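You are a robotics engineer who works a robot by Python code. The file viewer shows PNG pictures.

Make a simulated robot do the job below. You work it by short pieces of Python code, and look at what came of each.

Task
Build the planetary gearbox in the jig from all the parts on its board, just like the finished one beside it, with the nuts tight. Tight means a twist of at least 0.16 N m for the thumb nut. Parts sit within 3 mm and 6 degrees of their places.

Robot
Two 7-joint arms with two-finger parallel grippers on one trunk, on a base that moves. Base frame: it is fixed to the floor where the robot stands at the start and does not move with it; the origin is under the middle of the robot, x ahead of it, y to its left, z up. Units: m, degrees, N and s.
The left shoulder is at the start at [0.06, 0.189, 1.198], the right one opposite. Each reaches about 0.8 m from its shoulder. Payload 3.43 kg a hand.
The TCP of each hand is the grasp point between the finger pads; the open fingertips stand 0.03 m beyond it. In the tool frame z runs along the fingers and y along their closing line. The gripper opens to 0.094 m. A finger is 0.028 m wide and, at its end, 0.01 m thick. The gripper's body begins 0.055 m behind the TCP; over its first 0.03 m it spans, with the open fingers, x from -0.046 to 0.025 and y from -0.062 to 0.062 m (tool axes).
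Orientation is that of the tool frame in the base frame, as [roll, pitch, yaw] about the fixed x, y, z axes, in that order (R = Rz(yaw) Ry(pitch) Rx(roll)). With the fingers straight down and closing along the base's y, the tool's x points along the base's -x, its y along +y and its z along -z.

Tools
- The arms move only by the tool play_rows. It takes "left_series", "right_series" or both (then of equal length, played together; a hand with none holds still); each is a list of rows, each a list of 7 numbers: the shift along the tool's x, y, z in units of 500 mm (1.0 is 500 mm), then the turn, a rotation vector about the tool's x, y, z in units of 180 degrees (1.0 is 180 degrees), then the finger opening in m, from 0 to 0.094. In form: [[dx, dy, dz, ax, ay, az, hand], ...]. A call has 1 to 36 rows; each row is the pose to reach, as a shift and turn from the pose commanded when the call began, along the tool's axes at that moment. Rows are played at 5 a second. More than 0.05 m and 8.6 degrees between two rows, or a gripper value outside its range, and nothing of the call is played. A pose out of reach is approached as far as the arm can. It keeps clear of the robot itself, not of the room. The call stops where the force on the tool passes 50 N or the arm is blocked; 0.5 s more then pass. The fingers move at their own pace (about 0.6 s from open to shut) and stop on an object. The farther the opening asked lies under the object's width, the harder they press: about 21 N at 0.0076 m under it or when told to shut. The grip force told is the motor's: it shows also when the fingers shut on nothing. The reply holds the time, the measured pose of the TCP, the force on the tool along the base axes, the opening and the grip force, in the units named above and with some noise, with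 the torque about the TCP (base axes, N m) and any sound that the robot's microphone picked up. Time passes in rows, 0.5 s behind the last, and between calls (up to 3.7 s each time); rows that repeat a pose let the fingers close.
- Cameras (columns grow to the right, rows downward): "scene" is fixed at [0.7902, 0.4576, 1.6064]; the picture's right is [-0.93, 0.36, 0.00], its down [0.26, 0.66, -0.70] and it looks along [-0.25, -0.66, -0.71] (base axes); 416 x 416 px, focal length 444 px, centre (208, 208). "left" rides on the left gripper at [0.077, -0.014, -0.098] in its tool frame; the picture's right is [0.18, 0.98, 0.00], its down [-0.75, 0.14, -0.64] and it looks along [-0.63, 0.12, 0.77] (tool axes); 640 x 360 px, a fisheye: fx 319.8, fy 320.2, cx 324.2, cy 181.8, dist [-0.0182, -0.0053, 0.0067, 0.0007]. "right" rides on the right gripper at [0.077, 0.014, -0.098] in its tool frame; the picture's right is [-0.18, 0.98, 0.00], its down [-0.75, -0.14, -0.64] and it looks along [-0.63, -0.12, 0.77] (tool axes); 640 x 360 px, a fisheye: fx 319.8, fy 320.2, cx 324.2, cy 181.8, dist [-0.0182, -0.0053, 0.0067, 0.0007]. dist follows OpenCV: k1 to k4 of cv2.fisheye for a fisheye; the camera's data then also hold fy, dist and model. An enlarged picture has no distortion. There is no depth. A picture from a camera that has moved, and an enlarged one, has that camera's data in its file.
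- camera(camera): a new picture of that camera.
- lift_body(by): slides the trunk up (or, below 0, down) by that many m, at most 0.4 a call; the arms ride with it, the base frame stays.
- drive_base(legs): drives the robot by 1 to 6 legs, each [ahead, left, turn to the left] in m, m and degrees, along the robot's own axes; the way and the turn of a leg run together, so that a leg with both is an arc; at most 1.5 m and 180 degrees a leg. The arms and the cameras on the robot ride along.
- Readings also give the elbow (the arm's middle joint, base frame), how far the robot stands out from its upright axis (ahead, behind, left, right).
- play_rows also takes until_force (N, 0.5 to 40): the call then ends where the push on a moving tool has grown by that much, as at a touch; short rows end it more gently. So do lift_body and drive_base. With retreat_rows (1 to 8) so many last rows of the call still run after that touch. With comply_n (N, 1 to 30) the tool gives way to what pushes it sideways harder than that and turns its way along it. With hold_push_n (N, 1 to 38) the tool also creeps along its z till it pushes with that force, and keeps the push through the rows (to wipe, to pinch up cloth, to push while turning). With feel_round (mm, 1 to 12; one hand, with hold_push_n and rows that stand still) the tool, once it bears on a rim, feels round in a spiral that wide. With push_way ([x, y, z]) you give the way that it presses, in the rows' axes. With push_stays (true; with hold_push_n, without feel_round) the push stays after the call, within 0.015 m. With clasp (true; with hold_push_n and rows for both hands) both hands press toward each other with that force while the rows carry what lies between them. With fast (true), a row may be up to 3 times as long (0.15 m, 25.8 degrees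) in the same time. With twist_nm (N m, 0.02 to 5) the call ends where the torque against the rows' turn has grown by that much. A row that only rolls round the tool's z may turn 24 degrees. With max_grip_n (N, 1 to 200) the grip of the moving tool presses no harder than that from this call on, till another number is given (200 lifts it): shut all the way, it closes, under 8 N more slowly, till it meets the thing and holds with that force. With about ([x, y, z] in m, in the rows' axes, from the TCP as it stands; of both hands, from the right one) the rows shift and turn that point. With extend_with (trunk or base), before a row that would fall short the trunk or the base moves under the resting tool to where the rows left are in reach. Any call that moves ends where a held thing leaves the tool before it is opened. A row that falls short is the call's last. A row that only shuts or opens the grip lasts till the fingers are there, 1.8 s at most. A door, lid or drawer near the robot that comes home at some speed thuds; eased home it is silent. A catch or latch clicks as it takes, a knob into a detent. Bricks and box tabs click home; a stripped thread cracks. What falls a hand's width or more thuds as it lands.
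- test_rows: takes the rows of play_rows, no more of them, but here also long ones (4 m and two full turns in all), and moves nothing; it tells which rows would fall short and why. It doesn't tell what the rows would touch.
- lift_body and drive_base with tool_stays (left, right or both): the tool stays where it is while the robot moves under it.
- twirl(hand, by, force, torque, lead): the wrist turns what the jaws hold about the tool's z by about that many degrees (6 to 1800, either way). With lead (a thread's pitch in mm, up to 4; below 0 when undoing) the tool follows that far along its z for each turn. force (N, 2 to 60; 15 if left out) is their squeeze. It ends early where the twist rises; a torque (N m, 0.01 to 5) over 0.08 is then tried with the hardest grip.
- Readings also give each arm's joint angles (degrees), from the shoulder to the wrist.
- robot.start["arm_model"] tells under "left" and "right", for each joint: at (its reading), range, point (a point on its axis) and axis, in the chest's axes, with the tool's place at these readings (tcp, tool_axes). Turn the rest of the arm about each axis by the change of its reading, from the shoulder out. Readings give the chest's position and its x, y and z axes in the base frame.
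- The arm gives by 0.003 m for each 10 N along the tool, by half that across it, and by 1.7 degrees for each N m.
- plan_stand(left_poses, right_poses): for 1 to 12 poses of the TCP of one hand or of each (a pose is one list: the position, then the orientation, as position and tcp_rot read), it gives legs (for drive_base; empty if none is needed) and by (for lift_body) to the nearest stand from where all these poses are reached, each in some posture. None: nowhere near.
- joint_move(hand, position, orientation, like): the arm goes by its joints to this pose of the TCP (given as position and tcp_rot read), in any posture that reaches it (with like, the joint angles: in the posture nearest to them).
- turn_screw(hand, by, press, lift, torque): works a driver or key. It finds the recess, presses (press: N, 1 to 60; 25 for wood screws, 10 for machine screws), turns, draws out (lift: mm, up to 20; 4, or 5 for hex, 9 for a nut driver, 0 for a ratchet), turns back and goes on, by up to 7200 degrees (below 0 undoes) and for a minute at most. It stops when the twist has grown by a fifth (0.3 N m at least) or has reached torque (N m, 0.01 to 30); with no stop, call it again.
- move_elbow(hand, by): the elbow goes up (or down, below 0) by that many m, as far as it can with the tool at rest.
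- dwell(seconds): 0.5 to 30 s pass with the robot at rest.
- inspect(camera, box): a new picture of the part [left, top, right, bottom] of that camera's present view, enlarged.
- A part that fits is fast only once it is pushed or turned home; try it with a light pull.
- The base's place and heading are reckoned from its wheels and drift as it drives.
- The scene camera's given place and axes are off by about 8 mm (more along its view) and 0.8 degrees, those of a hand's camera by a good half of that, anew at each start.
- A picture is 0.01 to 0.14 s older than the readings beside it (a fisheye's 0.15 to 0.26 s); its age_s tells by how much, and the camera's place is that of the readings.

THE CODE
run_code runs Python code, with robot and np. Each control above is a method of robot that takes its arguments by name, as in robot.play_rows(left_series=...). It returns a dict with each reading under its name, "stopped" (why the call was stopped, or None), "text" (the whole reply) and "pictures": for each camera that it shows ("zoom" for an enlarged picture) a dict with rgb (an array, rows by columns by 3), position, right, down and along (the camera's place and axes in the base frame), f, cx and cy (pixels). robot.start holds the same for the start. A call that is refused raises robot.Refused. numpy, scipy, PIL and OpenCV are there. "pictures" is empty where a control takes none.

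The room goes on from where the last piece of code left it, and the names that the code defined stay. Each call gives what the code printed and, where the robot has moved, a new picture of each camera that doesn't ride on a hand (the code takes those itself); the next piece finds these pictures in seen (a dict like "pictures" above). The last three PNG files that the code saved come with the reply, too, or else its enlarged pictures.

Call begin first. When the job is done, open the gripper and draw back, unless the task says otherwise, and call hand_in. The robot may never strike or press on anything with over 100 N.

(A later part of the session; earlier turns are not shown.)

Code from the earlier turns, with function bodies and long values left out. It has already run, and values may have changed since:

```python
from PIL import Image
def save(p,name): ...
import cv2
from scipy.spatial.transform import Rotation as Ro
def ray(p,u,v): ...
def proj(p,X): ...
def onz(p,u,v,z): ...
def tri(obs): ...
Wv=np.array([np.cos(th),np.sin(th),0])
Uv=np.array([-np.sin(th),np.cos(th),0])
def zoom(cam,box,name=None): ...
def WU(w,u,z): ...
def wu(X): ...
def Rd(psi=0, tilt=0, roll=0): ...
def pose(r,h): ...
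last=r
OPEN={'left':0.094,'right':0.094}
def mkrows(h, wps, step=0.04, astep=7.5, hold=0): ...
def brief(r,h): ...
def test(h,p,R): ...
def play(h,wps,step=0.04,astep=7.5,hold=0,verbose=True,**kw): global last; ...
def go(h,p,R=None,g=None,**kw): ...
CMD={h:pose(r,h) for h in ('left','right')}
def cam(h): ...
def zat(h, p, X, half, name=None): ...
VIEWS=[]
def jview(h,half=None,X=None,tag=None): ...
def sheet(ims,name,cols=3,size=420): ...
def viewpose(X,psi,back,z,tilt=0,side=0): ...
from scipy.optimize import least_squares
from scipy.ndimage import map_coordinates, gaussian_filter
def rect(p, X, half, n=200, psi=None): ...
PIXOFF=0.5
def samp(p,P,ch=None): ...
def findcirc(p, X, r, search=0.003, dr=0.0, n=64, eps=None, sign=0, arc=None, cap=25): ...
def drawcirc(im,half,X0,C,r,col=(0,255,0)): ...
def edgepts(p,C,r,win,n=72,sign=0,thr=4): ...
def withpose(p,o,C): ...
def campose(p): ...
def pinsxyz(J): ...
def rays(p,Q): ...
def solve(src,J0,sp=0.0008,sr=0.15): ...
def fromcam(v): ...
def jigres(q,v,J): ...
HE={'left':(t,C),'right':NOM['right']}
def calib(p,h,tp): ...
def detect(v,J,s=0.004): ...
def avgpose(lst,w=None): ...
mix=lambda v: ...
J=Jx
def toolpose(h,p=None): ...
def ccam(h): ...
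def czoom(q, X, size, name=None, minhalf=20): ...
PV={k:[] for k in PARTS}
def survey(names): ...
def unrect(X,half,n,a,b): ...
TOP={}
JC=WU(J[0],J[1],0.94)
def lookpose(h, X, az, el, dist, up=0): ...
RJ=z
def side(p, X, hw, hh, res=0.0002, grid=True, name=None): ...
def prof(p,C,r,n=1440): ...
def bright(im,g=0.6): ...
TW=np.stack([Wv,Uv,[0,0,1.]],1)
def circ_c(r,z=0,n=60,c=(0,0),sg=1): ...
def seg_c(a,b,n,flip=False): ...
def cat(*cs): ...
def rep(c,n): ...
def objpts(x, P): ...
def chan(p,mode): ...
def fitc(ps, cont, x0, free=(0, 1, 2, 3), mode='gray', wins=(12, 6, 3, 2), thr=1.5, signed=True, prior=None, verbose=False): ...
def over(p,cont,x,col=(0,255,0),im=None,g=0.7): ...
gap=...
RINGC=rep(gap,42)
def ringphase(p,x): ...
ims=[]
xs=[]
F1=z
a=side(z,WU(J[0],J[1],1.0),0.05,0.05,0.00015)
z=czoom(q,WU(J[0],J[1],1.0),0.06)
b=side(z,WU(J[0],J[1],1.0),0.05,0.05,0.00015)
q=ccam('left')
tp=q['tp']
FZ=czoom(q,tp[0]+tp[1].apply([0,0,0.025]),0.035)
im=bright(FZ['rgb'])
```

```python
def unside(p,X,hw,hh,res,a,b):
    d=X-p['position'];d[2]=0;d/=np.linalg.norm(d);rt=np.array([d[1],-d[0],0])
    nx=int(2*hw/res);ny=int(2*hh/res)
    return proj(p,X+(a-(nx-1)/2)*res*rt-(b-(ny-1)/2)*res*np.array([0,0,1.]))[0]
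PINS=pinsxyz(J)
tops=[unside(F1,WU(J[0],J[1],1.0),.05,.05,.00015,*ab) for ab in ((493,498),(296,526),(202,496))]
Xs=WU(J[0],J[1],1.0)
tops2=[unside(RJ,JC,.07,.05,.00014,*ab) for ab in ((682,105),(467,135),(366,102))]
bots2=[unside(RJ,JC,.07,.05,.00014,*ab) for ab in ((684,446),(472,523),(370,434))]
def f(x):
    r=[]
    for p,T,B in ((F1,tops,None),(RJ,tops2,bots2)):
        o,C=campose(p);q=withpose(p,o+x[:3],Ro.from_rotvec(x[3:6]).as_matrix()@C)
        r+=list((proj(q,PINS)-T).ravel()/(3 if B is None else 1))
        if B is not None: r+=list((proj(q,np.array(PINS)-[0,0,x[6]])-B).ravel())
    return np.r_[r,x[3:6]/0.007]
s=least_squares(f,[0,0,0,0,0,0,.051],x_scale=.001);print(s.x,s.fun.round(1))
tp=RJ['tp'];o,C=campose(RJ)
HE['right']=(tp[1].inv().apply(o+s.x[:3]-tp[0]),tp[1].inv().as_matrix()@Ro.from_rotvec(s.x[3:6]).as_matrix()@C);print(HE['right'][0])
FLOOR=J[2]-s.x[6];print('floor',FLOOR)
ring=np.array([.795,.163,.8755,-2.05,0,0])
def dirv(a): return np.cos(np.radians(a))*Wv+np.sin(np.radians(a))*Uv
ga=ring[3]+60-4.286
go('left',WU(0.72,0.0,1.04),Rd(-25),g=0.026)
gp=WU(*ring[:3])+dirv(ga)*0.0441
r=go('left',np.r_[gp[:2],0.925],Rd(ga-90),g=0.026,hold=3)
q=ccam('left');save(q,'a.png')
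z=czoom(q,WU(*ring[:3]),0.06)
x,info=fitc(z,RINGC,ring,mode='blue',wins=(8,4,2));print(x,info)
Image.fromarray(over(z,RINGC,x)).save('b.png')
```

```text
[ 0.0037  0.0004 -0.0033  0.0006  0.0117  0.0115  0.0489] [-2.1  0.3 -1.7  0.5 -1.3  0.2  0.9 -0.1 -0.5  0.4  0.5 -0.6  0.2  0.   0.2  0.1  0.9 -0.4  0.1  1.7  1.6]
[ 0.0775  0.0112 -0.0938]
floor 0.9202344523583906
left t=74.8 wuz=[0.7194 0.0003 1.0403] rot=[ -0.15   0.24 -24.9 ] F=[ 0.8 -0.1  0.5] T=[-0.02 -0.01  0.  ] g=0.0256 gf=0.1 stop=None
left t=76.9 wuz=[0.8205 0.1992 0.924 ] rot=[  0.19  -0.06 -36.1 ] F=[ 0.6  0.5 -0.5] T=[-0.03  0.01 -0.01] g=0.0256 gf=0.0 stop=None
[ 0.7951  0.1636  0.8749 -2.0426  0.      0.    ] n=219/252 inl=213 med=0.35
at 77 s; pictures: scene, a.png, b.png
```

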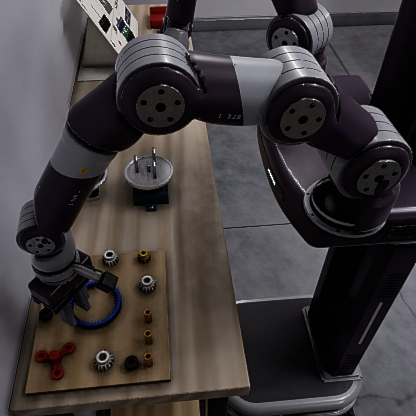

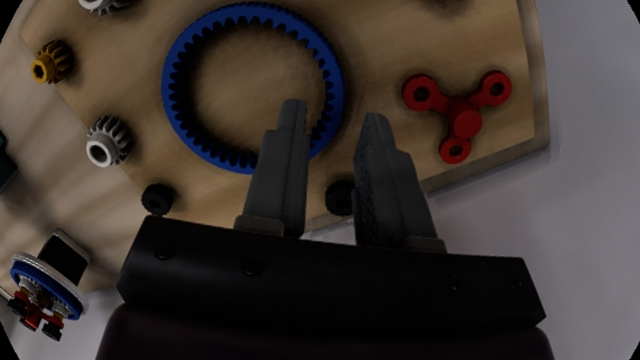

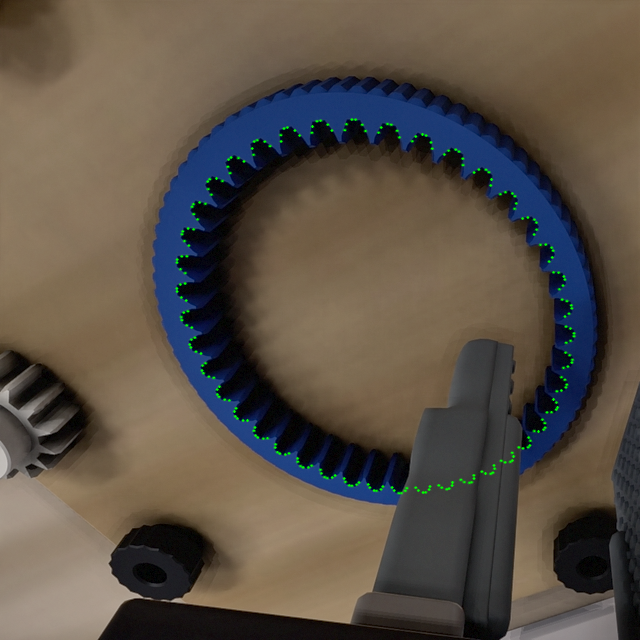

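```python
gp=WU(.795,.1633,0)+dirv(ga)*0.0441
r=go('left',np.r_[gp[:2],0.8953],hold=1,until_force=6)
r=go('left',CMD['left'][0],g=0.0,hold=4)
r=go('left',np.r_[gp[:2],0.93],step=0.012,hold=2)
def inhand(z,x):
    tp=z['tp'];Rb=Ro.from_matrix(TW)*Ro.from_rotvec([x[4],x[5],0],degrees=True)*Ro.from_euler('z',x[3],degrees=True)
    return tp[1].inv().apply(WU(*x[:3])-tp[0]),tp[1].inv()*Rb
def expect(tp,H):
    X=wu(tp[0]+tp[1].apply(H[0]));R=Ro.from_matrix(TW).inv()*tp[1]*H[1]
    zz=R.apply([0,0,1]);ax=np.cross([0,0,1],zz);ax=ax/max(np.linalg.norm(ax),1e-12)*np.arccos(np.clip(zz[2],-1,1))
    yaw=(Ro.from_rotvec(ax).inv()*R).as_rotvec(degrees=True)[2]
    return np.r_[X,yaw,np.degrees(ax[:2])]
q=ccam('left');x0=ring.copy();x0[2]+=0.0347
z=czoom(q,WU(*x0[:3]),0.06)
x,info=fitc(z,RINGC,x0,free=range(6),mode='blue',wins=(8,4,2));print(x,info)
H=inhand(z,x);print(H[0],H[1].as_euler('xyz',degrees=True))
Image.fromarray(over(z,RINGC,x)).save('b.png')
```

```text
left t=78.5 wuz=[0.82   0.1995 0.8949] rot=[  0.19  -0.06 -36.1 ] F=[-0.5 -0.2 -0.8] T=[0.03 0.01 0.03] g=0.0256 gf=0.1 stop=None
left t=79.8 wuz=[0.8202 0.2001 0.8951] rot=[  0.19  -0.06 -36.1 ] F=[-0.  0.  0.] T=[ 0.02 -0.05  0.03] g=0.0102 gf=21.3 stop=None
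left t=80.9 wuz=[0.8217 0.1993 0.9293] rot=[  0.22   0.03 -36.1 ] F=[-0.4  0.4 -0.5] T=[ 0.01 -0.03 -0.03] g=0.0102 gf=20.5 stop=None
[ 0.796   0.1631  0.9088 -1.8013 -0.0457 -0.0306] n=204/252 inl=196 med=0.28
[-0.0007 -0.0439  0.0208] [179.8033  -0.0179 145.7466]
at 81 s; pictures: scene, b.png
```

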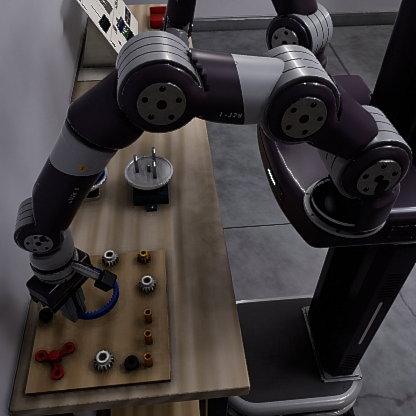

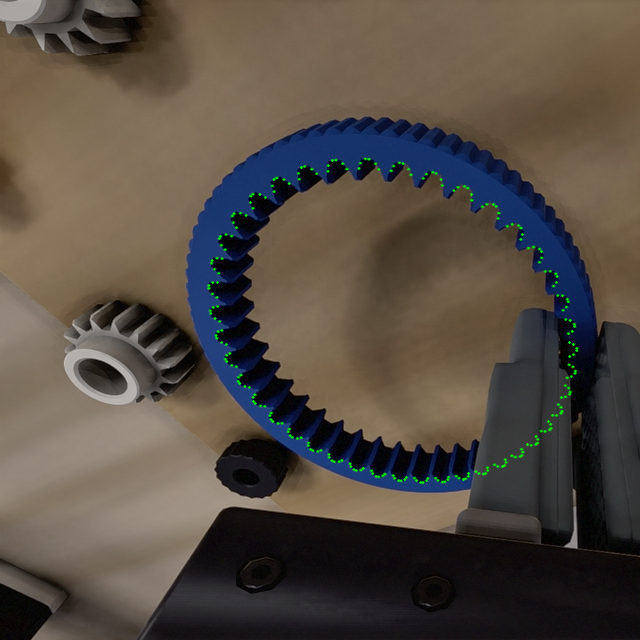

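```python
def toolfor(H,x):
    Rb=Ro.from_matrix(TW)*Ro.from_rotvec([x[4],x[5],0],degrees=True)*Ro.from_euler('z',x[3],degrees=True)
    R=Rb*H[1].inv();return WU(*x[:3])-R.apply(H[0]),R
def level(H,x):
    # tool straight down, part's centre and yaw at x
    p,R=toolfor(H,x);e=(R*Rd().inv()).as_euler('xyz',degrees=True)[2];R=Rd(e)
    return WU(*x[:3])-R.apply(H[0]),R
JX=np.array([J[0],J[1],J[2],J[3],0,0])
PINC=rep(circ_c(.003,0,24,(J[4],0)),3)
JIGC=cat(PINC,circ_c(J[5],-J[6],60))
RH=0.0155
go('left',np.r_[gp[:2],1.0])
tgt=lambda zb: level(H,[J[0],J[1],zb+RH,J[3],0,0])
p_,R_=tgt(0.99);print(wu(p_),test('left',p_,R_))
play('left',[(WU(.74,.05,p_[2]),R_,0.0),(p_,R_,0.0)],step=0.03,hold=1)
r=go('left',*tgt(0.95),step=0.015,hold=2,until_force=5)
q=ccam('left');z=czoom(q,WU(J[0],J[1],0.96),0.06)
x,info=fitc(z,RINGC,expect(z['tp'],H),free=range(6),mode='blue',wins=(6,3,2));print('ring',x,info);print(inhand(z,x)[0])
xj,info=fitc(z,PINC,JX,free=(0,1),signed=False,wins=(8,4,2));print('jig',xj,info)
Image.fromarray(over(z,JIGC,xj,(255,0,0),over(z,RINGC,x))).save('a.png')
def obsview(name='c.png',X=None,hw=0.07,hh=0.05,res=0.00016):
    X=WU(J[0],J[1],0.95) if X is None else X
    q=ccam('right');z=czoom(q,X,max(hw,hh));side(z,X,hw,hh,res,name=name);return z
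obsview('b.png')
```

```text
left t=81.8 wuz=[0.8207 0.1995 0.9984] rot=[  0.19  -0.06 -36.1 ] F=[ 0.  -0.4 -1. ] T=[-0.   -0.03 -0.04] g=0.0102 gf=20.8 stop=None
[ 0.7111 -0.1133  1.0263] every row is in reach
left t=84.9 wuz=[ 0.711  -0.1128  1.0261] rot=[ -0.    0.  -33.5] F=[-0.   0.1 -1.4] T=[ 0.02 -0.01 -0.02] g=0.0102 gf=20.9 stop=None
left t=87.0 wuz=[ 0.7107 -0.1124  0.9864] rot=[ -0.    0.  -33.5] F=[ 0.6  0.3 -0.6] T=[0.01 0.   0.03] g=0.0102 gf=21.0 stop=None
ring [ 0.6873 -0.1498  0.9656  0.8466 -0.0487 -0.0994] n=208/252 inl=203 med=0.28
[-0.0008 -0.0439  0.0207]
jig [ 0.6874 -0.1499  0.9692  0.581   0.      0.    ] n=66/72 inl=64 med=0.15
at 87 s; pictures: scene, a.png, b.png
```

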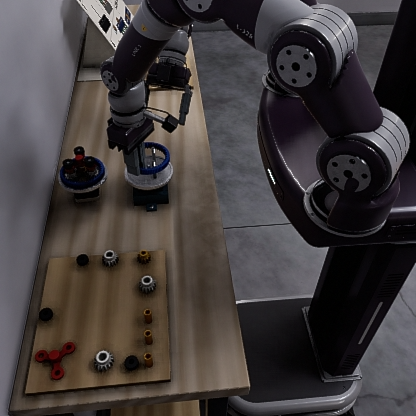

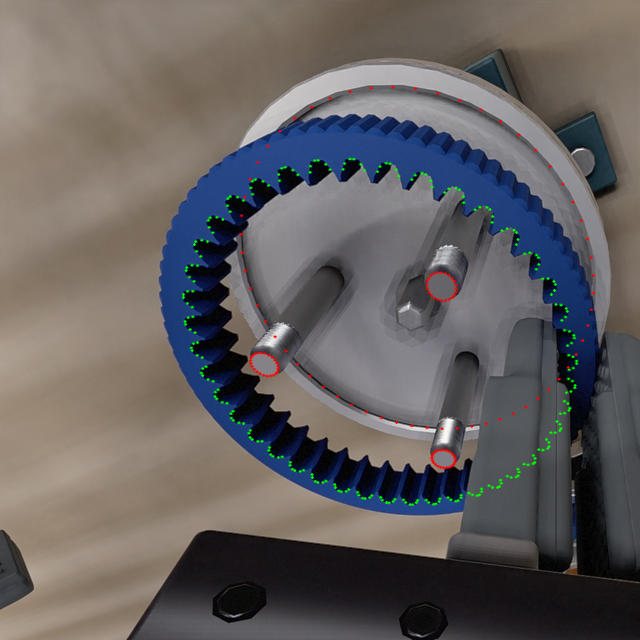

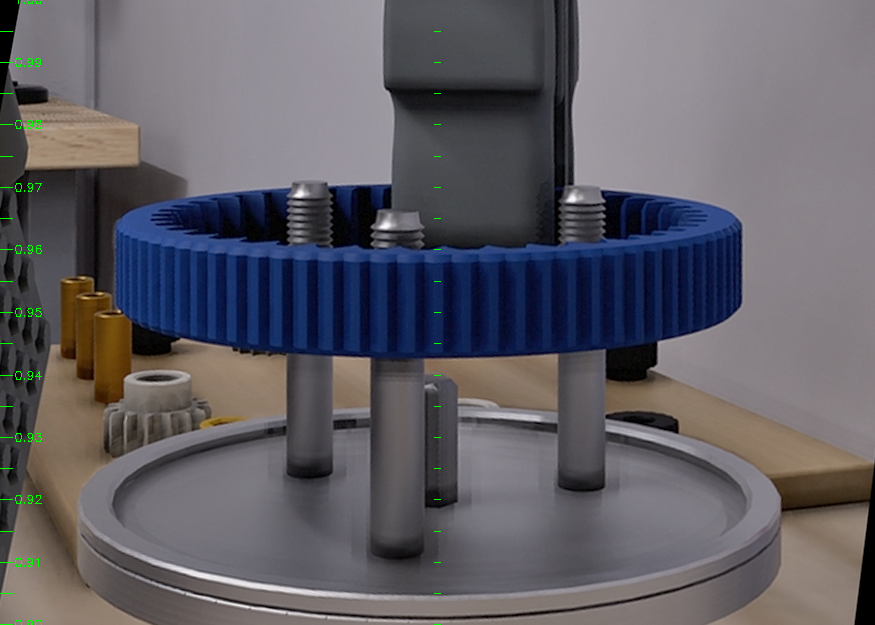

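```python
def shift(h,d,dpsi=0,**kw):
    p,R=CMD[h];return go(h,p+WU(*d),Ro.from_euler('z',dpsi,degrees=True)*R,**kw)
r=go('left',*tgt(0.927),step=0.01,hold=2,until_force=5)
q=ccam('left');z=czoom(q,WU(J[0],J[1],0.95),0.06)
x,info=fitc(z,RINGC,expect(z['tp'],H),free=range(6),mode='blue',wins=(6,3,2));print('ring',x,info)
xj,info=fitc(z,PINC,JX,free=(0,1),signed=False,wins=(8,4,2));print('jig',xj,info)
d=xj-x
r=shift('left',[d[0],d[1],-0.002],hold=1)
r=shift('left',[0,0,-0.011],step=0.001,until_force=4)
print(r['text'][:300])
q=ccam('left');z=czoom(q,WU(J[0],J[1],0.945),0.06)
x,info=fitc(z,RINGC,expect(z['tp'],H),free=range(6),mode='blue',wins=(6,3,2));print('ring',x,info)
xj,info=fitc(z,PINC,JX,free=(0,1,2),signed=False,wins=(8,4,2));print('jig',xj,info)
Image.fromarray(over(z,JIGC,xj,(255,0,0),over(z,RINGC,x))).save('a.png')
obsview('b.png');
```

```text
left t=88.5 wuz=[ 0.7112 -0.1122  0.9631] rot=[ -0.    0.  -33.5] F=[-0.6 -0.  -0.6] T=[ 0.01 -0.03 -0.01] g=0.0102 gf=21.0 stop=None
ring [ 0.6877 -0.15    0.9421  0.8785 -0.0744 -0.0828] n=195/252 inl=189 med=0.30
jig [ 0.6882 -0.1501  0.9692  0.581   0.      0.    ] n=67/72 inl=65 med=0.18
left t=89.2 wuz=[ 0.7111 -0.1132  0.9603] rot=[ -0.    0.  -33.5] F=[0.3 0.4 0.2] T=[0.03 0.05 0.  ] g=0.0102 gf=20.8 stop=None
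left t=91.8 wuz=[ 0.712  -0.1126  0.9541] rot=[ -0.    0.  -33.5] F=[ 0.9 -0.6  0.5] T=[-0.01  0.04  0.03] g=0.0102 gf=21.1 stop=stopped in row 11 (left hand): the force on the tool changed by as much as was asked; the commanded pose now lies on the row's line, as far along as the tool got
time: 91.8
left_position: [0.656, -0.2988, 0.9541]
left_tcp_rot: [-180.0, 0.0, 131.0]
left_force: [0.7, -0.8, 0.5]
left_wrist_torque: [0.0, 0.04, 0.03]
left_gripper_width: 0.0102
left_finger_force: 21.1
left_joint angles: [-38.5, 42.9, 19.7, 83.4, 0.1, 33.8, 4.9]
left_elbow: [0.5492, -0.1524, 1.3626
ring [ 0.6882 -0.1502  0.9333  0.8416 -0.1248 -0.0233] n=196/252 inl=188 med=0.26
jig [ 0.6877 -0.1501  0.9696  0.581   0.      0.    ] n=54/72 inl=46 med=0.21
at 92 s; pictures: scene, a.png, b.png
```

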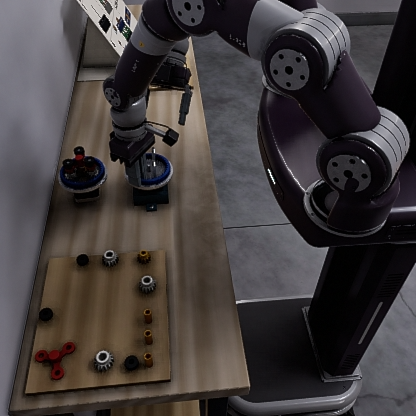

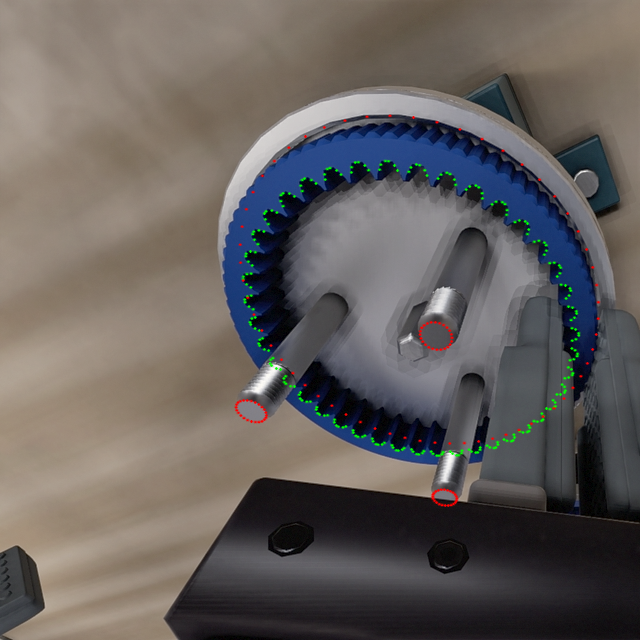

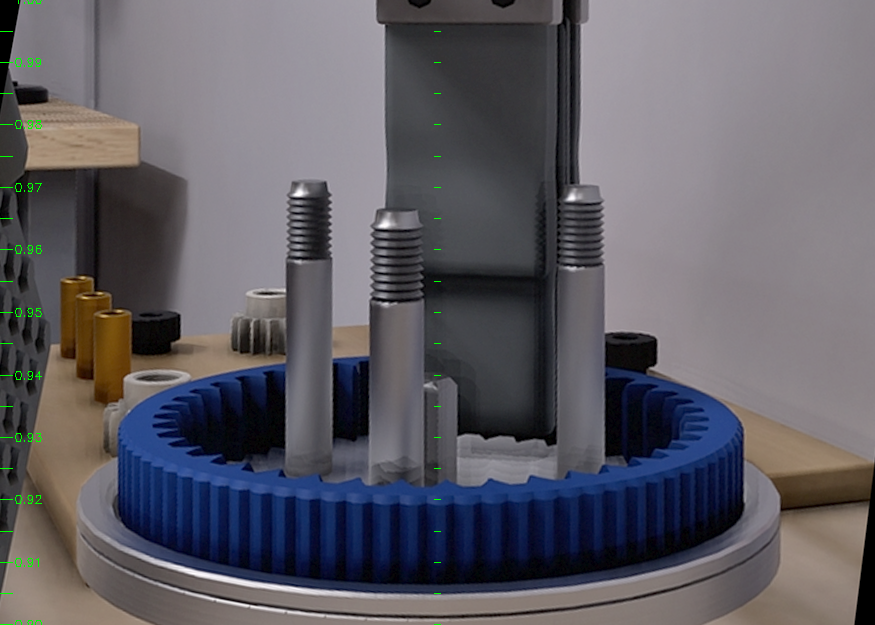

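```python
p_,R_=tgt(0.927);p_=p_+WU(d[0],d[1],0);p_[2]=0.9541;CMD['left']=(p_,R_)
def play(h,wps,step=0.04,astep=7.5,hold=0,verbose=True,**kw):
    global last
    rows=mkrows(h,wps,step,astep,hold)
    assert len(rows)<=36,len(rows)
    p0,R0=CMD[h]
    r=robot.play_rows(**{h+'_series':rows},**kw); last=r
    OPEN[h]=wps[-1][2]
    if r['stopped'] is None and not kw.get('hold_push_n') and not kw.get('comply_n'):
        CMD[h]=(np.array(wps[-1][0]),wps[-1][1])
    elif r['stopped'] and "row's line" in r['stopped'] and not kw.get('hold_push_n') and not kw.get('comply_n'):
        pm,Rm=pose(r,h);best=None;pp,Rp=p0,R0
        for p,R,g in wps:
            dv=(Rp.inv()*R).as_rotvec()
            for s in np.linspace(0,1,401):
                pi=pp+(p-pp)*s;Ri=Rp*Ro.from_rotvec(dv*s)
                e=(np.linalg.norm(pi-pm)/0.0007)**2+(np.degrees((Ri.inv()*Rm).magnitude())/0.15)**2
                if best is None or e<best[0]: best=(e,pi,Ri)
            pp,Rp=p,R
        CMD[h]=best[1:]
    else: CMD[h]=pose(r,h)
    if verbose: print(brief(r,h)[:230])
    return r
r=go('left',CMD['left'][0],g=0.018,hold=3)
r=shift('left',[0,0,0.06],step=0.015)
def topview(psi=0,back=0.02,zz=1.035,g=0.06):
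    pp,R=viewpose(WU(J[0],J[1],0),psi,back,zz)
    go('left',pp,R,g=g,hold=3)
    q=ccam('left');return czoom(q,WU(J[0],J[1],0.94),0.06)
z=topview()
xj,info=fitc(z,JIGC,JX,free=(0,1,2,3),signed=False,wins=(8,4,2));print('jig',xj,info)
xj,info=fitc(z,PINC,JX,free=(0,1,3),signed=False,wins=(8,4,2));print('jig',xj,info)
x,info=fitc(z,RINGC,[J[0],J[1],.9333,.8,0,0],free=range(6),mode='blue',wins=(8,4,2));print('ring',x,info)
Image.fromarray(over(z,JIGC,xj,(255,0,0),over(z,RINGC,x))).save('a.png')
```

```text
left t=92.9 wuz=[ 0.712  -0.1125  0.9542] rot=[  0.03   0.1  -33.5 ] F=[0.  0.3 0.1] T=[ 0.01 -0.01  0.02] g=0.0182 gf=0.1 stop=None
left t=94.2 wuz=[ 0.7109 -0.1132  1.0145] rot=[ -0.    0.  -33.5] F=[ 0.3 -0.1  0.7] T=[ 0.01 -0.04 -0.01] g=0.0182 gf=0.0 stop=None
left t=95.8 wuz=[ 0.6687 -0.1497  1.0351] rot=[0.  0.  0.1] F=[-0.3 -0.2  0.2] T=[ 0.03 -0.   -0.01] g=0.0597 gf=0.0 stop=None
jig [ 0.6875 -0.15    0.97    0.51    0.      0.    ] n=106/132 inl=84 med=0.42
jig [ 0.688  -0.1499  0.9692  0.5186  0.      0.    ] n=72/72 inl=69 med=0.35
ring [ 0.6881 -0.1498  0.9333  0.7307  0.0205  0.1032] n=222/252 inl=220 med=0.34
at 96 s; pictures: scene, a.png
```

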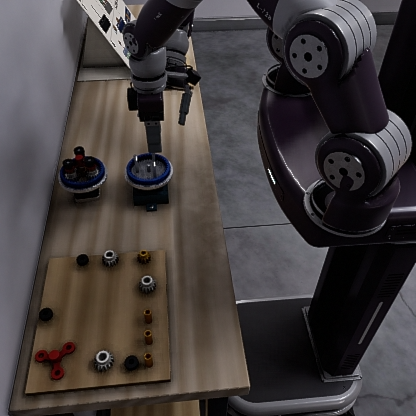

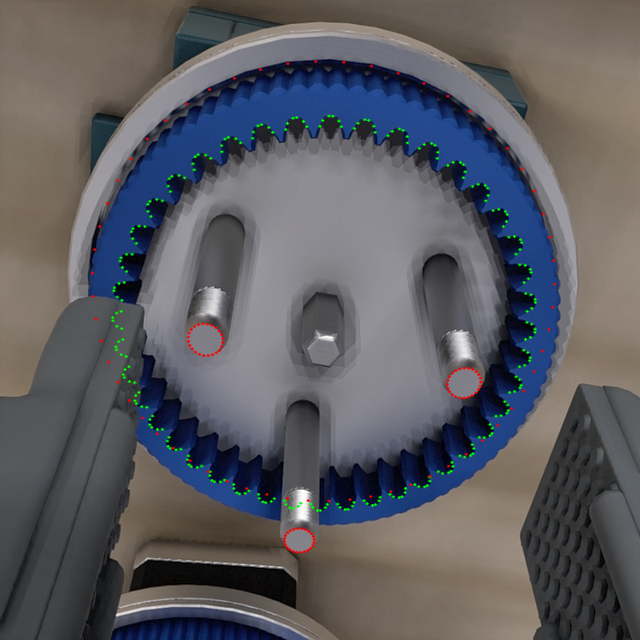

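```python
FLOOR=0.918
def hex_c(ap,z,n=5,flip=False,frac=0.7):
    s=ap*np.tan(np.pi/6)*frac
    return rep(seg_c((ap,-s,z),(ap,s,z),n,flip),6)
def gpose(C,psi,xoff,z):
    R=Rd(psi);p=np.array(C)-R.apply([xoff,0,0]);p[2]=z;return p,R
go('left',WU(0.70,0.0,1.03),Rd(5),g=0.034)
r=go('left',*gpose(TOP['sun'],9,0.008,0.925),g=0.034,hold=3)
q=ccam('left');z=czoom(q,TOP['sun']-[0,0,.008],0.022,'a.png');ZS=z
Image.fromarray(bright(rect(z,TOP['sun'],0.016,800))).save('b.png')
```

```text
left t=97.1 wuz=[0.6997 0.0006 1.0305] rot=[0.  0.  4.8] F=[-0.6 -0.1  0. ] T=[0.01 0.   0.01] g=0.0338 gf=0.1 stop=None
left t=98.8 wuz=[0.7101 0.0619 0.9259] rot=[-0.  -0.   9.1] F=[0.3 0.3 0. ] T=[-0.01  0.01 -0.02] g=0.0338 gf=0.0 stop=None
at 99 s; pictures: scene, a.png, b.png
```

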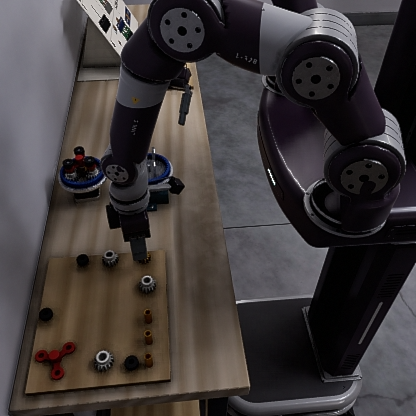

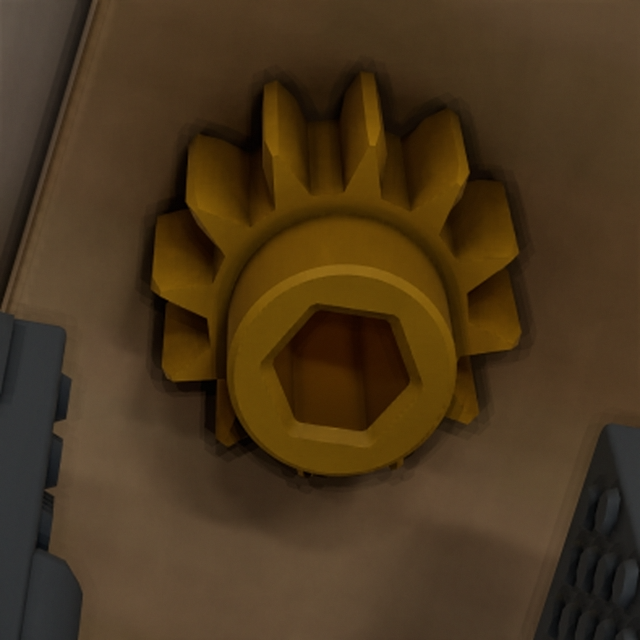

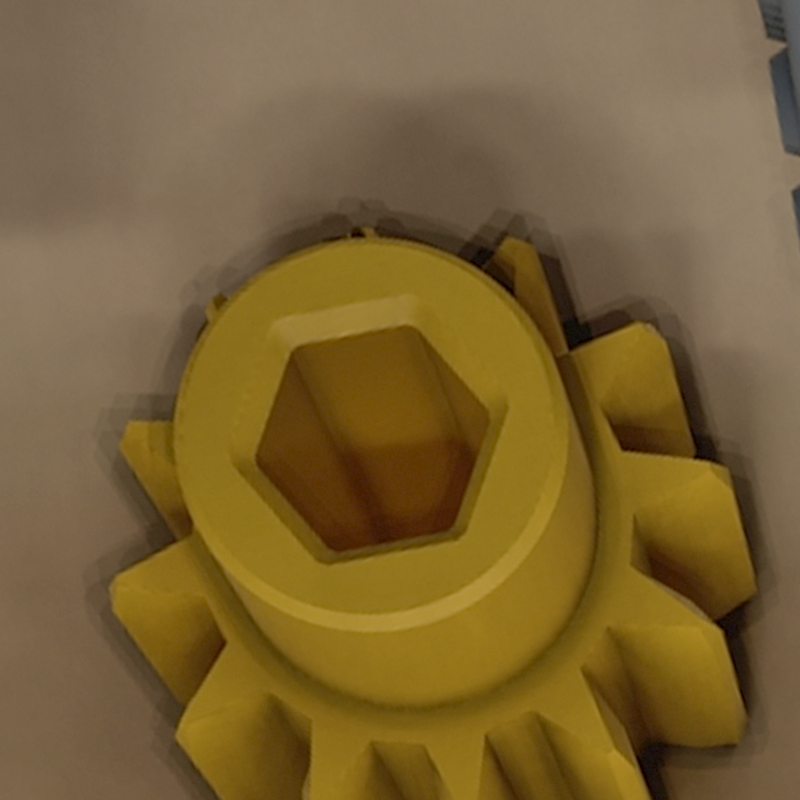

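```python
SUNC=cat(hex_c(.00415,-.0007,6,True),circ_c(.008,-.0007,48))
x0=np.r_[wu(TOP['sun'])+[-.0012,.0012,0],11,0,0]
for fr in ((0,1,3),(0,1,2,3)):
    x,info=fitc(ZS,SUNC,x0,free=fr,signed=False,wins=(8,4,2));print(x,info)
for p in PV['sun']:
    print(fitc(p,SUNC,np.r_[wu(TOP['sun']),11,0,0],free=(0,1,3),signed=False,wins=(8,4,2)))
x,info=fitc(ZS,SUNC,x0,free=(0,1,3),signed=False,wins=(8,4,2));xs=x
Image.fromarray(over(ZS,SUNC,x)).save('a.png')
print(wu(CMD['left'][0]),wu(ZS['tp'][0]))
```

```text
[ 0.7021  0.0616  0.8841 16.9827  0.      0.    ] n=74/84 inl=52 med=0.34
[ 0.7027  0.0619  0.8829 11.3299  0.      0.    ] n=71/84 inl=57 med=0.20
(array([ 0.7036,  0.06  ,  0.8841, 13.6865,  0.    ,  0.    ]), 'n=84/84 inl=62 med=0.39')
(array([ 0.7034,  0.0606,  0.8841, 13.2748,  0.    ,  0.    ]), 'n=84/84 inl=54 med=0.28')
[0.7111 0.0616 0.925 ] [0.7106 0.0614 0.9251]
at 99 s; pictures: a.png
```

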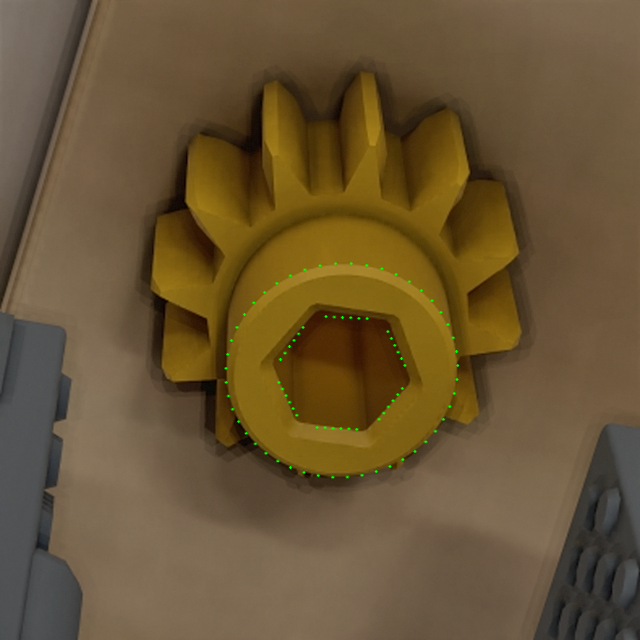

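```python
xs=np.array([.7027,.0618,.8833,11.3,0,0])
go('left',*gpose(WU(*xs[:3]),10.8,0.0078,0.925),g=0.03)
r=go('left',*gpose(WU(*xs[:3]),10.8,0.0078,0.9048),step=0.01,hold=1,until_force=5)
q=ccam('left');z=czoom(q,WU(*xs[:3])-[0,0,.005],0.022)
x,info=fitc(z,SUNC,xs,free=(0,1,2,3),signed=False,wins=(10,5,2));print(x,info,inhand(z,x)[0])
im1=over(z,SUNC,x)
r=go('left',CMD['left'][0],g=0.0,hold=4)
r=shift('left',[0,0,0.035],step=0.012,hold=2)
q=ccam('left');x0=expect(q['tp'],inhand(z,x));z=czoom(q,WU(*x0[:3])-[0,0,.005],0.022)
x,info=fitc(z,SUNC,x0,free=(0,1,2,3),signed=False,wins=(12,6,3,2));H=inhand(z,x);print(x,info,H[0])
sheet([im1,over(z,SUNC,x)],'a.png',cols=2,size=640)
```

```text
left t=99.6 wuz=[0.7099 0.0633 0.9256] rot=[-0.   0.  10.8] F=[ 0.3 -0.6 -0.6] T=[0.01 0.04 0.02] g=0.0296 gf=0.1 stop=None
left t=101.0 wuz=[0.7101 0.0631 0.9049] rot=[ 0.   0.  10.6] F=[-0.6  0.4  0.5] T=[ 0.02  0.03 -0.03] g=0.0296 gf=0.1 stop=None
[ 0.7029  0.0612  0.8838 11.2124  0.      0.    ] n=63/84 inl=47 med=0.26 [ 0.0075 -0.0006  0.0206]
left t=102.3 wuz=[0.7104 0.0623 0.9072] rot=[ 0.17  0.32 10.6 ] F=[-1.   0.6  5.2] T=[0.04 0.07 0.03] g=0.0153 gf=21.3 stop=None
left t=103.7 wuz=[0.7103 0.0627 0.9391] rot=[ 0.08  0.21 10.6 ] F=[-0.1  0.2  0.3] T=[ 0.03 -0.   -0.03] g=0.0153 gf=20.4 stop=None
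[ 0.7026  0.0611  0.9181 42.8715  0.0283  0.1778] n=34/84 inl=25 med=0.75 [ 0.0078 -0.0006  0.0213]
at 104 s; pictures: scene, a.png
```

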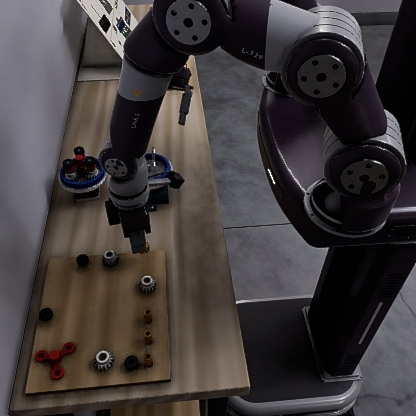

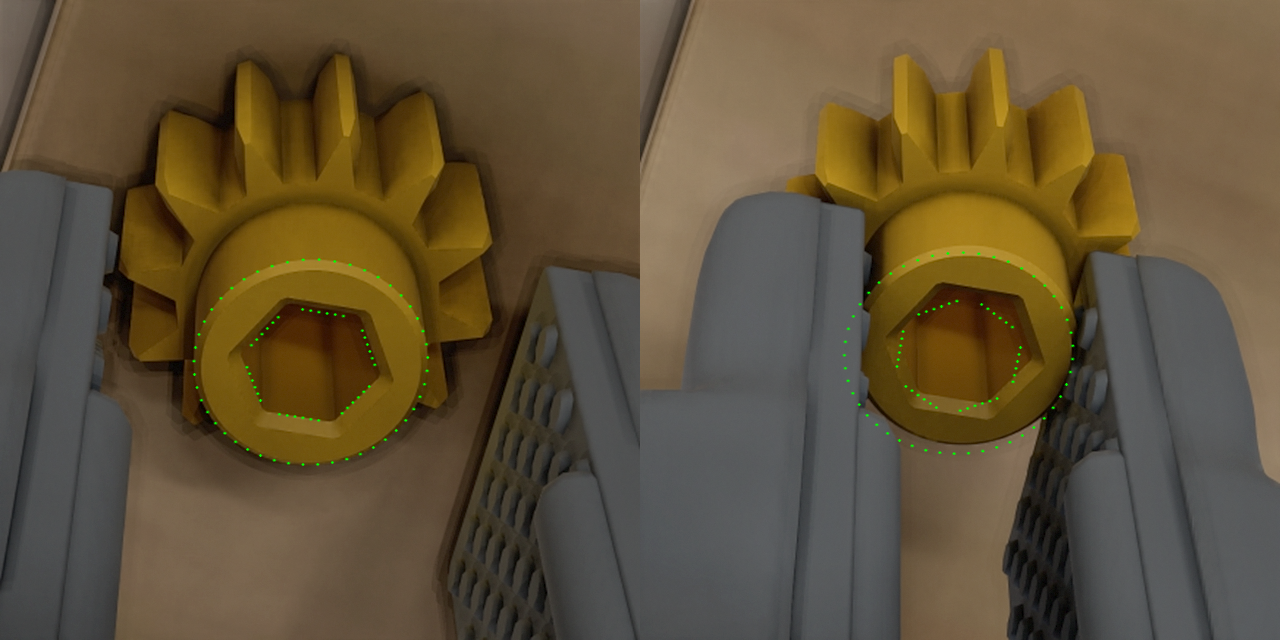

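```python
ZH=z
def rectobj(p,x,dz,half,n,g=0.6):
    gg=(np.arange(n)-(n-1)/2)*2*half/n;A,B=np.meshgrid(gg,gg)
    P=np.stack([-B.ravel(),-A.ravel(),np.full(n*n,dz)],1)
    q=(proj(p,objpts(np.array(x,float),P))-PIXOFF).astype(np.float32)
    return bright(cv2.remap(p['rgb'],q[:,0].reshape(n,n),q[:,1].reshape(n,n),cv2.INTER_CUBIC),g)
def rings(im,half,rs):
    n=im.shape[0]
    for r_ in rs:
        for a in np.arange(0,360,3):
            cv2.circle(im,(int(round((n-1)/2+r_*n/2/half*np.cos(np.radians(a)))),int(round((n-1)/2+r_*n/2/half*np.sin(np.radians(a))))),0,(0,255,255),-1)
    return im
xx=[0.7027,0.0619,0.8829,11.33,0,0]
ims=[rings(rectobj(ZS,xx,dz,.016,640),.016,[.008,.0095,.014]) for dz in (-.008,-.010)]
sheet(ims,'a.png',cols=2,size=640)
```

```text
at 104 s; pictures: a.png
```

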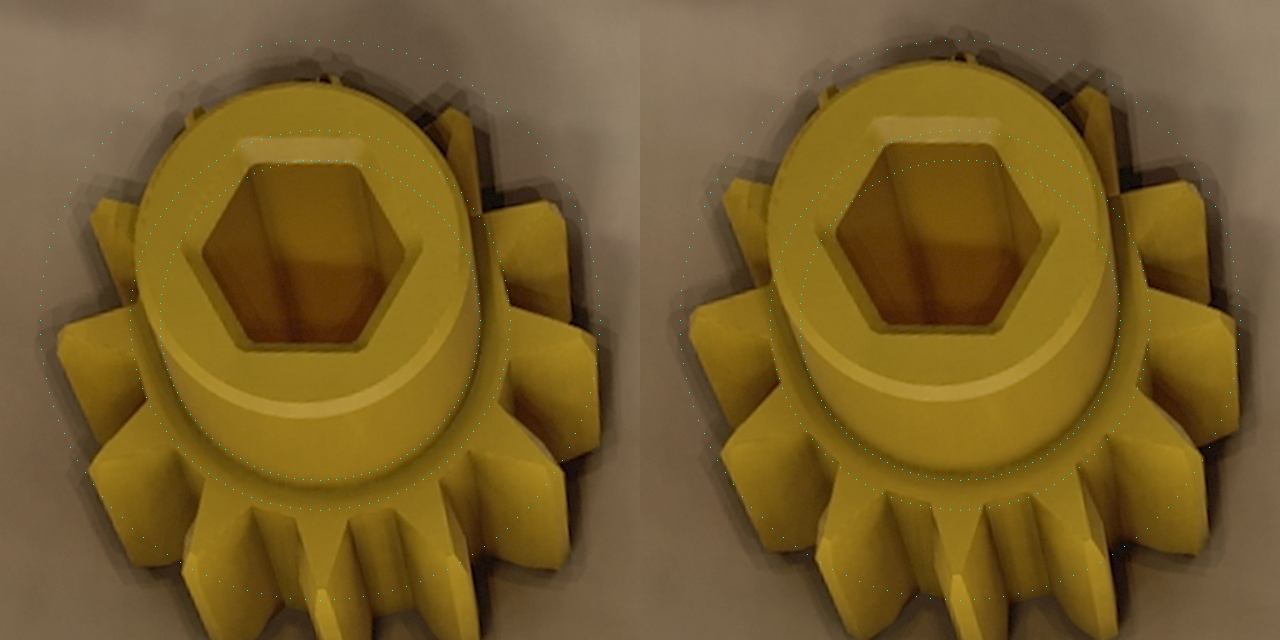

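```python
def visible(p,cont,x,cyls=(),gap=None,extra=()):
    P=objpts(np.array(x,float),cont[0]);d=p['position']-P;d/=np.linalg.norm(d,axis=1)[:,None]
    S=P[:,None,:]+d[:,None,:]*np.arange(0.0008,0.09,0.0007)[None,:,None];ok=np.ones(len(P),bool)
    R=Ro.from_matrix(TW)*Ro.from_rotvec([x[4],x[5],0],degrees=True)*Ro.from_euler('z',x[3],degrees=True)
    O=(S-WU(*x[:3]))@R.as_matrix()
    for (cx,cy,r_,z0,z1) in cyls: ok&=~((np.hypot(O[...,0]-cx,O[...,1]-cy)<r_)&(O[...,2]>z0)&(O[...,2]<z1)).any(1)
    for (C,r_,z0,z1) in extra: ok&=~((np.hypot(S[...,0]-C[0],S[...,1]-C[1])<r_)&(S[...,2]>z0)&(S[...,2]<z1)).any(1)
    if gap is not None:
        T=(S-p['tp'][0])@p['tp'][1].as_matrix();ay=np.abs(T[...,1])-gap/2
        ok&=~((np.abs(T[...,0])<.0152)&(T[...,2]<.031)&(ay>np.where(T[...,2]<.006,-.0028,-.0006))&(ay<np.where(T[...,2]<.004,.016,.0125))).any(1)
        ok&=~((T[...,2]<-.04)&(T[...,0]<.028)&(np.abs(T[...,1])<.065)).any(1)
    return cont[0][ok],cont[1][ok]
def coarse(p,cont,x,rng,mode='gray',n=4):
    I=chan(p,mode);key='gm'+mode
    if key not in p:
        p[key]=gaussian_filter(np.sqrt(np.minimum(np.hypot(*np.gradient(I)),4)),1.5)
    G=p[key];best=(-1,None)
    import itertools
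    axes=[np.linspace(-r_,r_,2*k+1) if r_ else [0] for r_,k in rng]
    x=np.array(x,float)
    for dyaw in axes[3]:
        xx=x.copy();xx[3]+=dyaw;P=objpts(xx,cont[0])
        D=np.array(list(itertools.product(*axes[:3])))
        q=proj(p,(P[None]+(D@TW.T)[:,None,:]).reshape(-1,3))-PIXOFF
        s=map_coordinates(G,[q[:,1],q[:,0]],order=1).reshape(len(D),-1).mean(1);j=s.argmax()
        if s[j]>best[0]: y=xx.copy();y[:3]+=D[j];best=(s[j],y)
    return best[1]
def tooth(r0,h0,r1,h1,zz,n=4): return cat(seg_c((r0,-h0,zz),(r1,-h1,zz),n),seg_c((r1,h1,zz),(r0,h0,zz),n))
SUNC=cat(hex_c(.00415,-.0007,6,True),hex_c(.0049,0,4,True),circ_c(.008,-.0007,40),circ_c(.0073,0,40),rep(tooth(.0097,.00128,.0122,.00035,-.009),12))
SUNO=[(0,0,.0077,-.009,-.0012)]
def sunvis(p,x,gap):
    top=SUNC[0][:,2]>-.002
    return cat(visible(p,(SUNC[0][top],SUNC[1][top]),x,(),gap),visible(p,(SUNC[0][~top],SUNC[1][~top]),x,SUNO,gap))
c=sunvis(ZS,xx,.034);x1,info=fitc(ZS,c,xx,free=(0,1,2,3),signed=False,wins=(4,3,2),thr=.8);print(x1,info)
print(fitc(ZS,c,xx,free=range(6),signed=False,wins=(4,3,2),thr=.8))
x0=expect(ZH['tp'],(np.array([.0075,0,.0215]),inhand(ZS,x1)[1]));x0[3]=11.3
c2=sunvis(ZH,x0,.0153);x0=coarse(ZH,c2,x0,[(.0015,6),(.001,4),(.002,8),(3,2)])
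for fr in ((0,1,2,3),range(6)):
    x,info=fitc(ZH,c2,x0,free=fr,signed=False,wins=(4,3,2),thr=.8);print(x,info,inhand(ZH,x)[0])
sheet([over(ZS,c,x1),over(ZH,c2,x)],'a.png',cols=2,size=640)
```

```text
[ 0.7011  0.0611  0.8863 11.1403  0.      0.    ] n=198/222 inl=125 med=0.73
(array([ 0.7012,  0.0612,  0.886 , 11.0282,  0.2477, -0.3377]), 'n=201/222 inl=134 med=0.69')
[ 0.7011  0.0609  0.9194 10.8841  0.0772  0.1205] n=108/124 inl=81 med=0.66 [ 0.0094 -0.0005  0.02  ]
[ 0.7016  0.0612  0.9184 11.44    0.978  -0.7842] n=110/124 inl=81 med=0.53 [ 0.0088 -0.0003  0.021 ]
at 104 s; pictures: a.png
```

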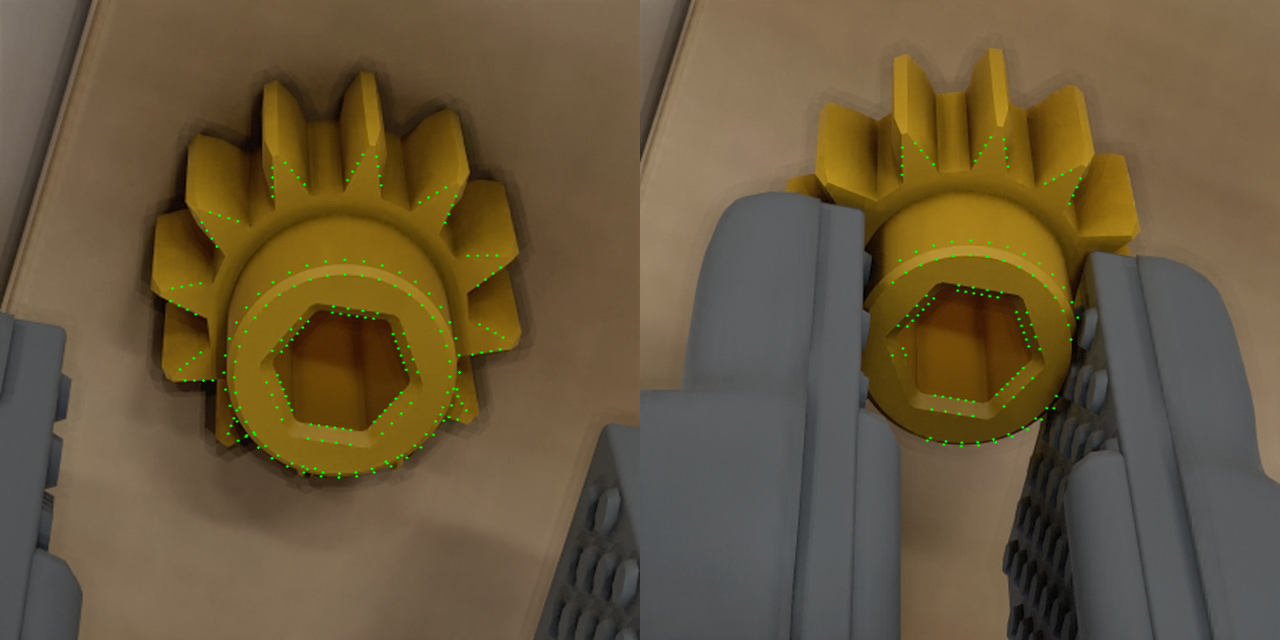

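```python
H=(np.array([.0085,-.0004,.0212]),inhand(ZH,np.r_[x[:3],11.2,0,0])[1])
OBS=lookpose('right',JC,82,10,0.29,7);print(test('right',*OBS))
r=go('right',*OBS,hold=1);print(r['right_joint angles'])
SH=0.024
tgt=lambda zb: level(H,[J[0],J[1],zb+SH,J[3],0,0])
p_,R_=tgt(0.985);print(wu(p_))
go('left',np.r_[CMD['left'][0][:2],p_[2]])
go('left',p_,R_,step=0.03,hold=1)
r=go('left',*tgt(0.974),step=0.01,hold=2)
zr=obsview('a.png',WU(J[0],J[1],.965),0.05,0.045,0.00011)
q=ccam('left');z=czoom(q,WU(J[0],J[1],0.975),0.05)
xj,info=fitc(z,visible(z,PINC,JX,gap=.0153),JX,free=(0,1),signed=False,wins=(8,4,2));print('jig',xj,info)
Image.fromarray(over(z,JIGC,xj,(255,0,0),over(z,SUNC,expect(z['tp'],H)))).save('b.png')
```

```text
right hand would fall short: row 1 (row 1: joint 6 at its end (1 is at the shoulder); short by 0.006 m and 2.0 degrees; another posture of the arm reaches the last pose; with extend_with the robot looks for a place from which the rows are in reach)
right t=104.7 wuz=[ 0.6694 -0.3129  0.9828] rot=[ 31.96 -38.08  74.83] F=[1.  0.5 0.1] T=[0.04 0.03 0.02] g=0.0939 gf=0.0 stop=None
[41.1, 43.2, 21.2, 99.9, 48.7, 55.3, -163.3]
[ 0.6959 -0.1499  1.0302]
left t=106.5 wuz=[0.7088 0.0637 1.0294] rot=[ 0.19  0.12 10.6 ] F=[-0.7 -0.2 -0.6] T=[ 0.   -0.01  0.01] g=0.0153 gf=21.0 stop=None
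left t=108.8 wuz=[ 0.6955 -0.1484  1.0284] rot=[-0.2  0.  -0. ] F=[ 0.3  0.4 -0.5] T=[ 0.01 -0.02 -0.01] g=0.0153 gf=21.1 stop=None
left t=109.6 wuz=[ 0.6941 -0.1492  1.0181] rot=[-0.1  0.1  0. ] F=[-0.1  0.3  0.1] T=[ 0.01 -0.03 -0.02] g=0.0153 gf=21.1 stop=None
jig [ 0.688  -0.1504  0.9692  0.581   0.      0.    ] n=48/52 inl=40 med=0.35
at 110 s; pictures: scene, a.png, b.png
```

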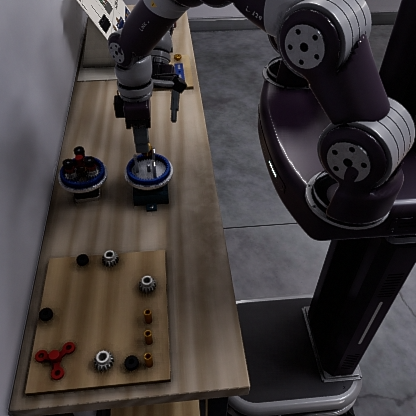

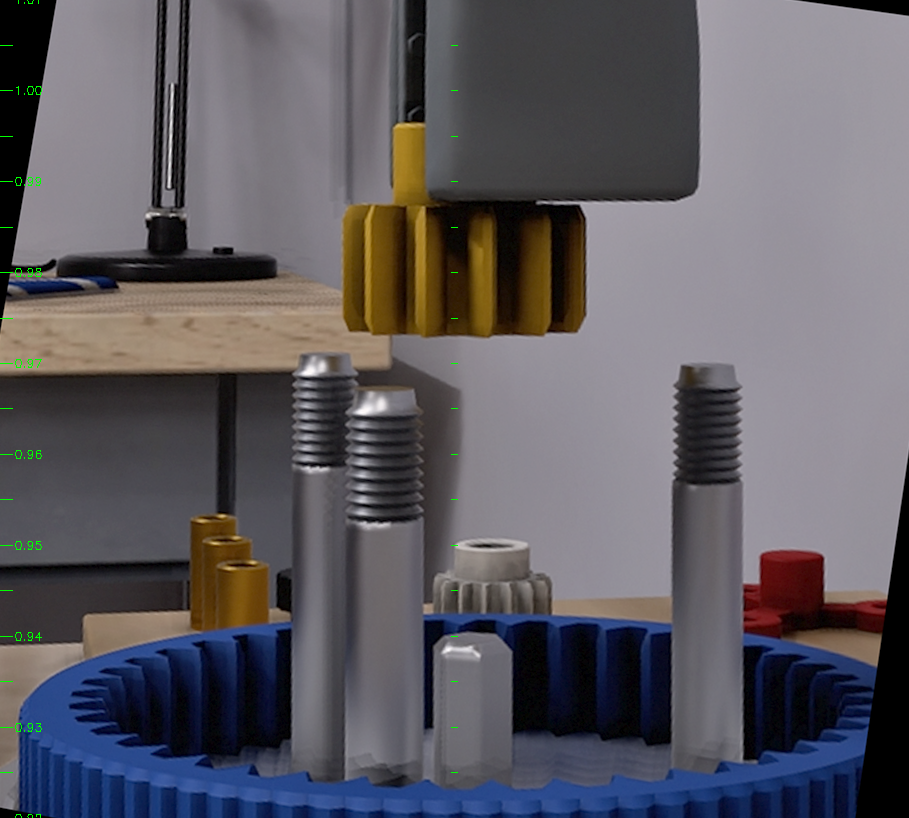

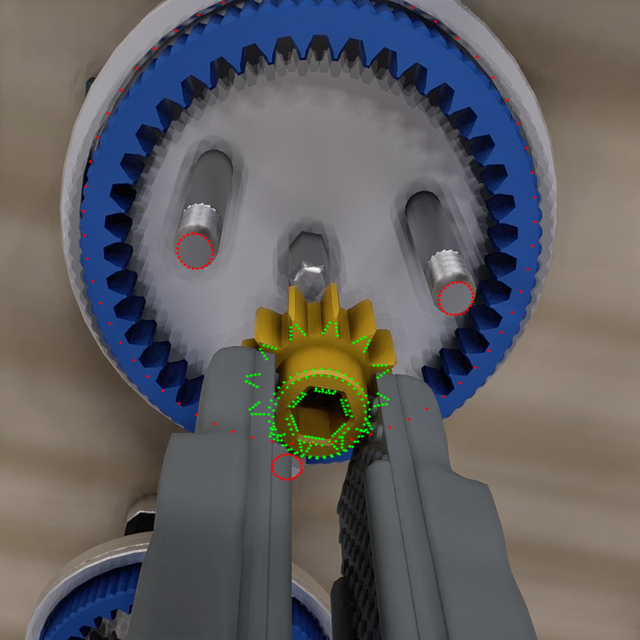

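```python
CMD['right']=pose(last,'right')
r=shift('left',[0.0009,-0.0001,0],hold=1)
r=shift('left',[0,0,-0.031],step=0.005,hold=2,until_force=4)
zr=obsview('a.png',WU(J[0],J[1],.95),0.04,0.035,0.00009)
q=ccam('left');z=czoom(q,WU(J[0],J[1],0.96),0.04)
xj,info=fitc(z,visible(z,PINC,JX,gap=.0153),JX,free=(0,1),signed=False,wins=(8,4,2));print('jig',xj,info)
xr,info=fitc(z,visible(z,RINGC,[J[0],J[1],.9333,.7,0,0],gap=.0153),[J[0],J[1],.9333,.7,0,0],free=(0,1,3),mode='blue',wins=(8,4,2));print('ring',xr,info)
H=(np.array([.0089,-.0004,.0212]),H[1]);print(expect(z['tp'],H))
Image.fromarray(over(z,JIGC,xj,(255,0,0),over(z,SUNC,expect(z['tp'],H)))).save('b.png')
```

```text
left t=110.1 wuz=[ 0.6962 -0.1492  1.0187] rot=[-0.1  0.1  0. ] F=[0.5 1.3 0. ] T=[ 0.03 -0.01 -0.01] g=0.0153 gf=20.6 stop=None
left t=112.1 wuz=[ 0.6962 -0.1493  0.9885] rot=[-0.1  0.1  0. ] F=[-0.1  0.2 -0.2] T=[ 0.01 -0.01 -0.01] g=0.0153 gf=21.2 stop=None
jig [ 0.6873 -0.1507  0.9692  0.581   0.      0.    ] n=48/52 inl=41 med=0.49
ring [ 0.6874 -0.1505  0.9333  0.7857  0.      0.    ] n=144/189 inl=115 med=0.46
[ 0.6874 -0.15    0.9669  0.5755 -0.1931 -0.1328]
at 112 s; pictures: scene, a.png, b.png
```

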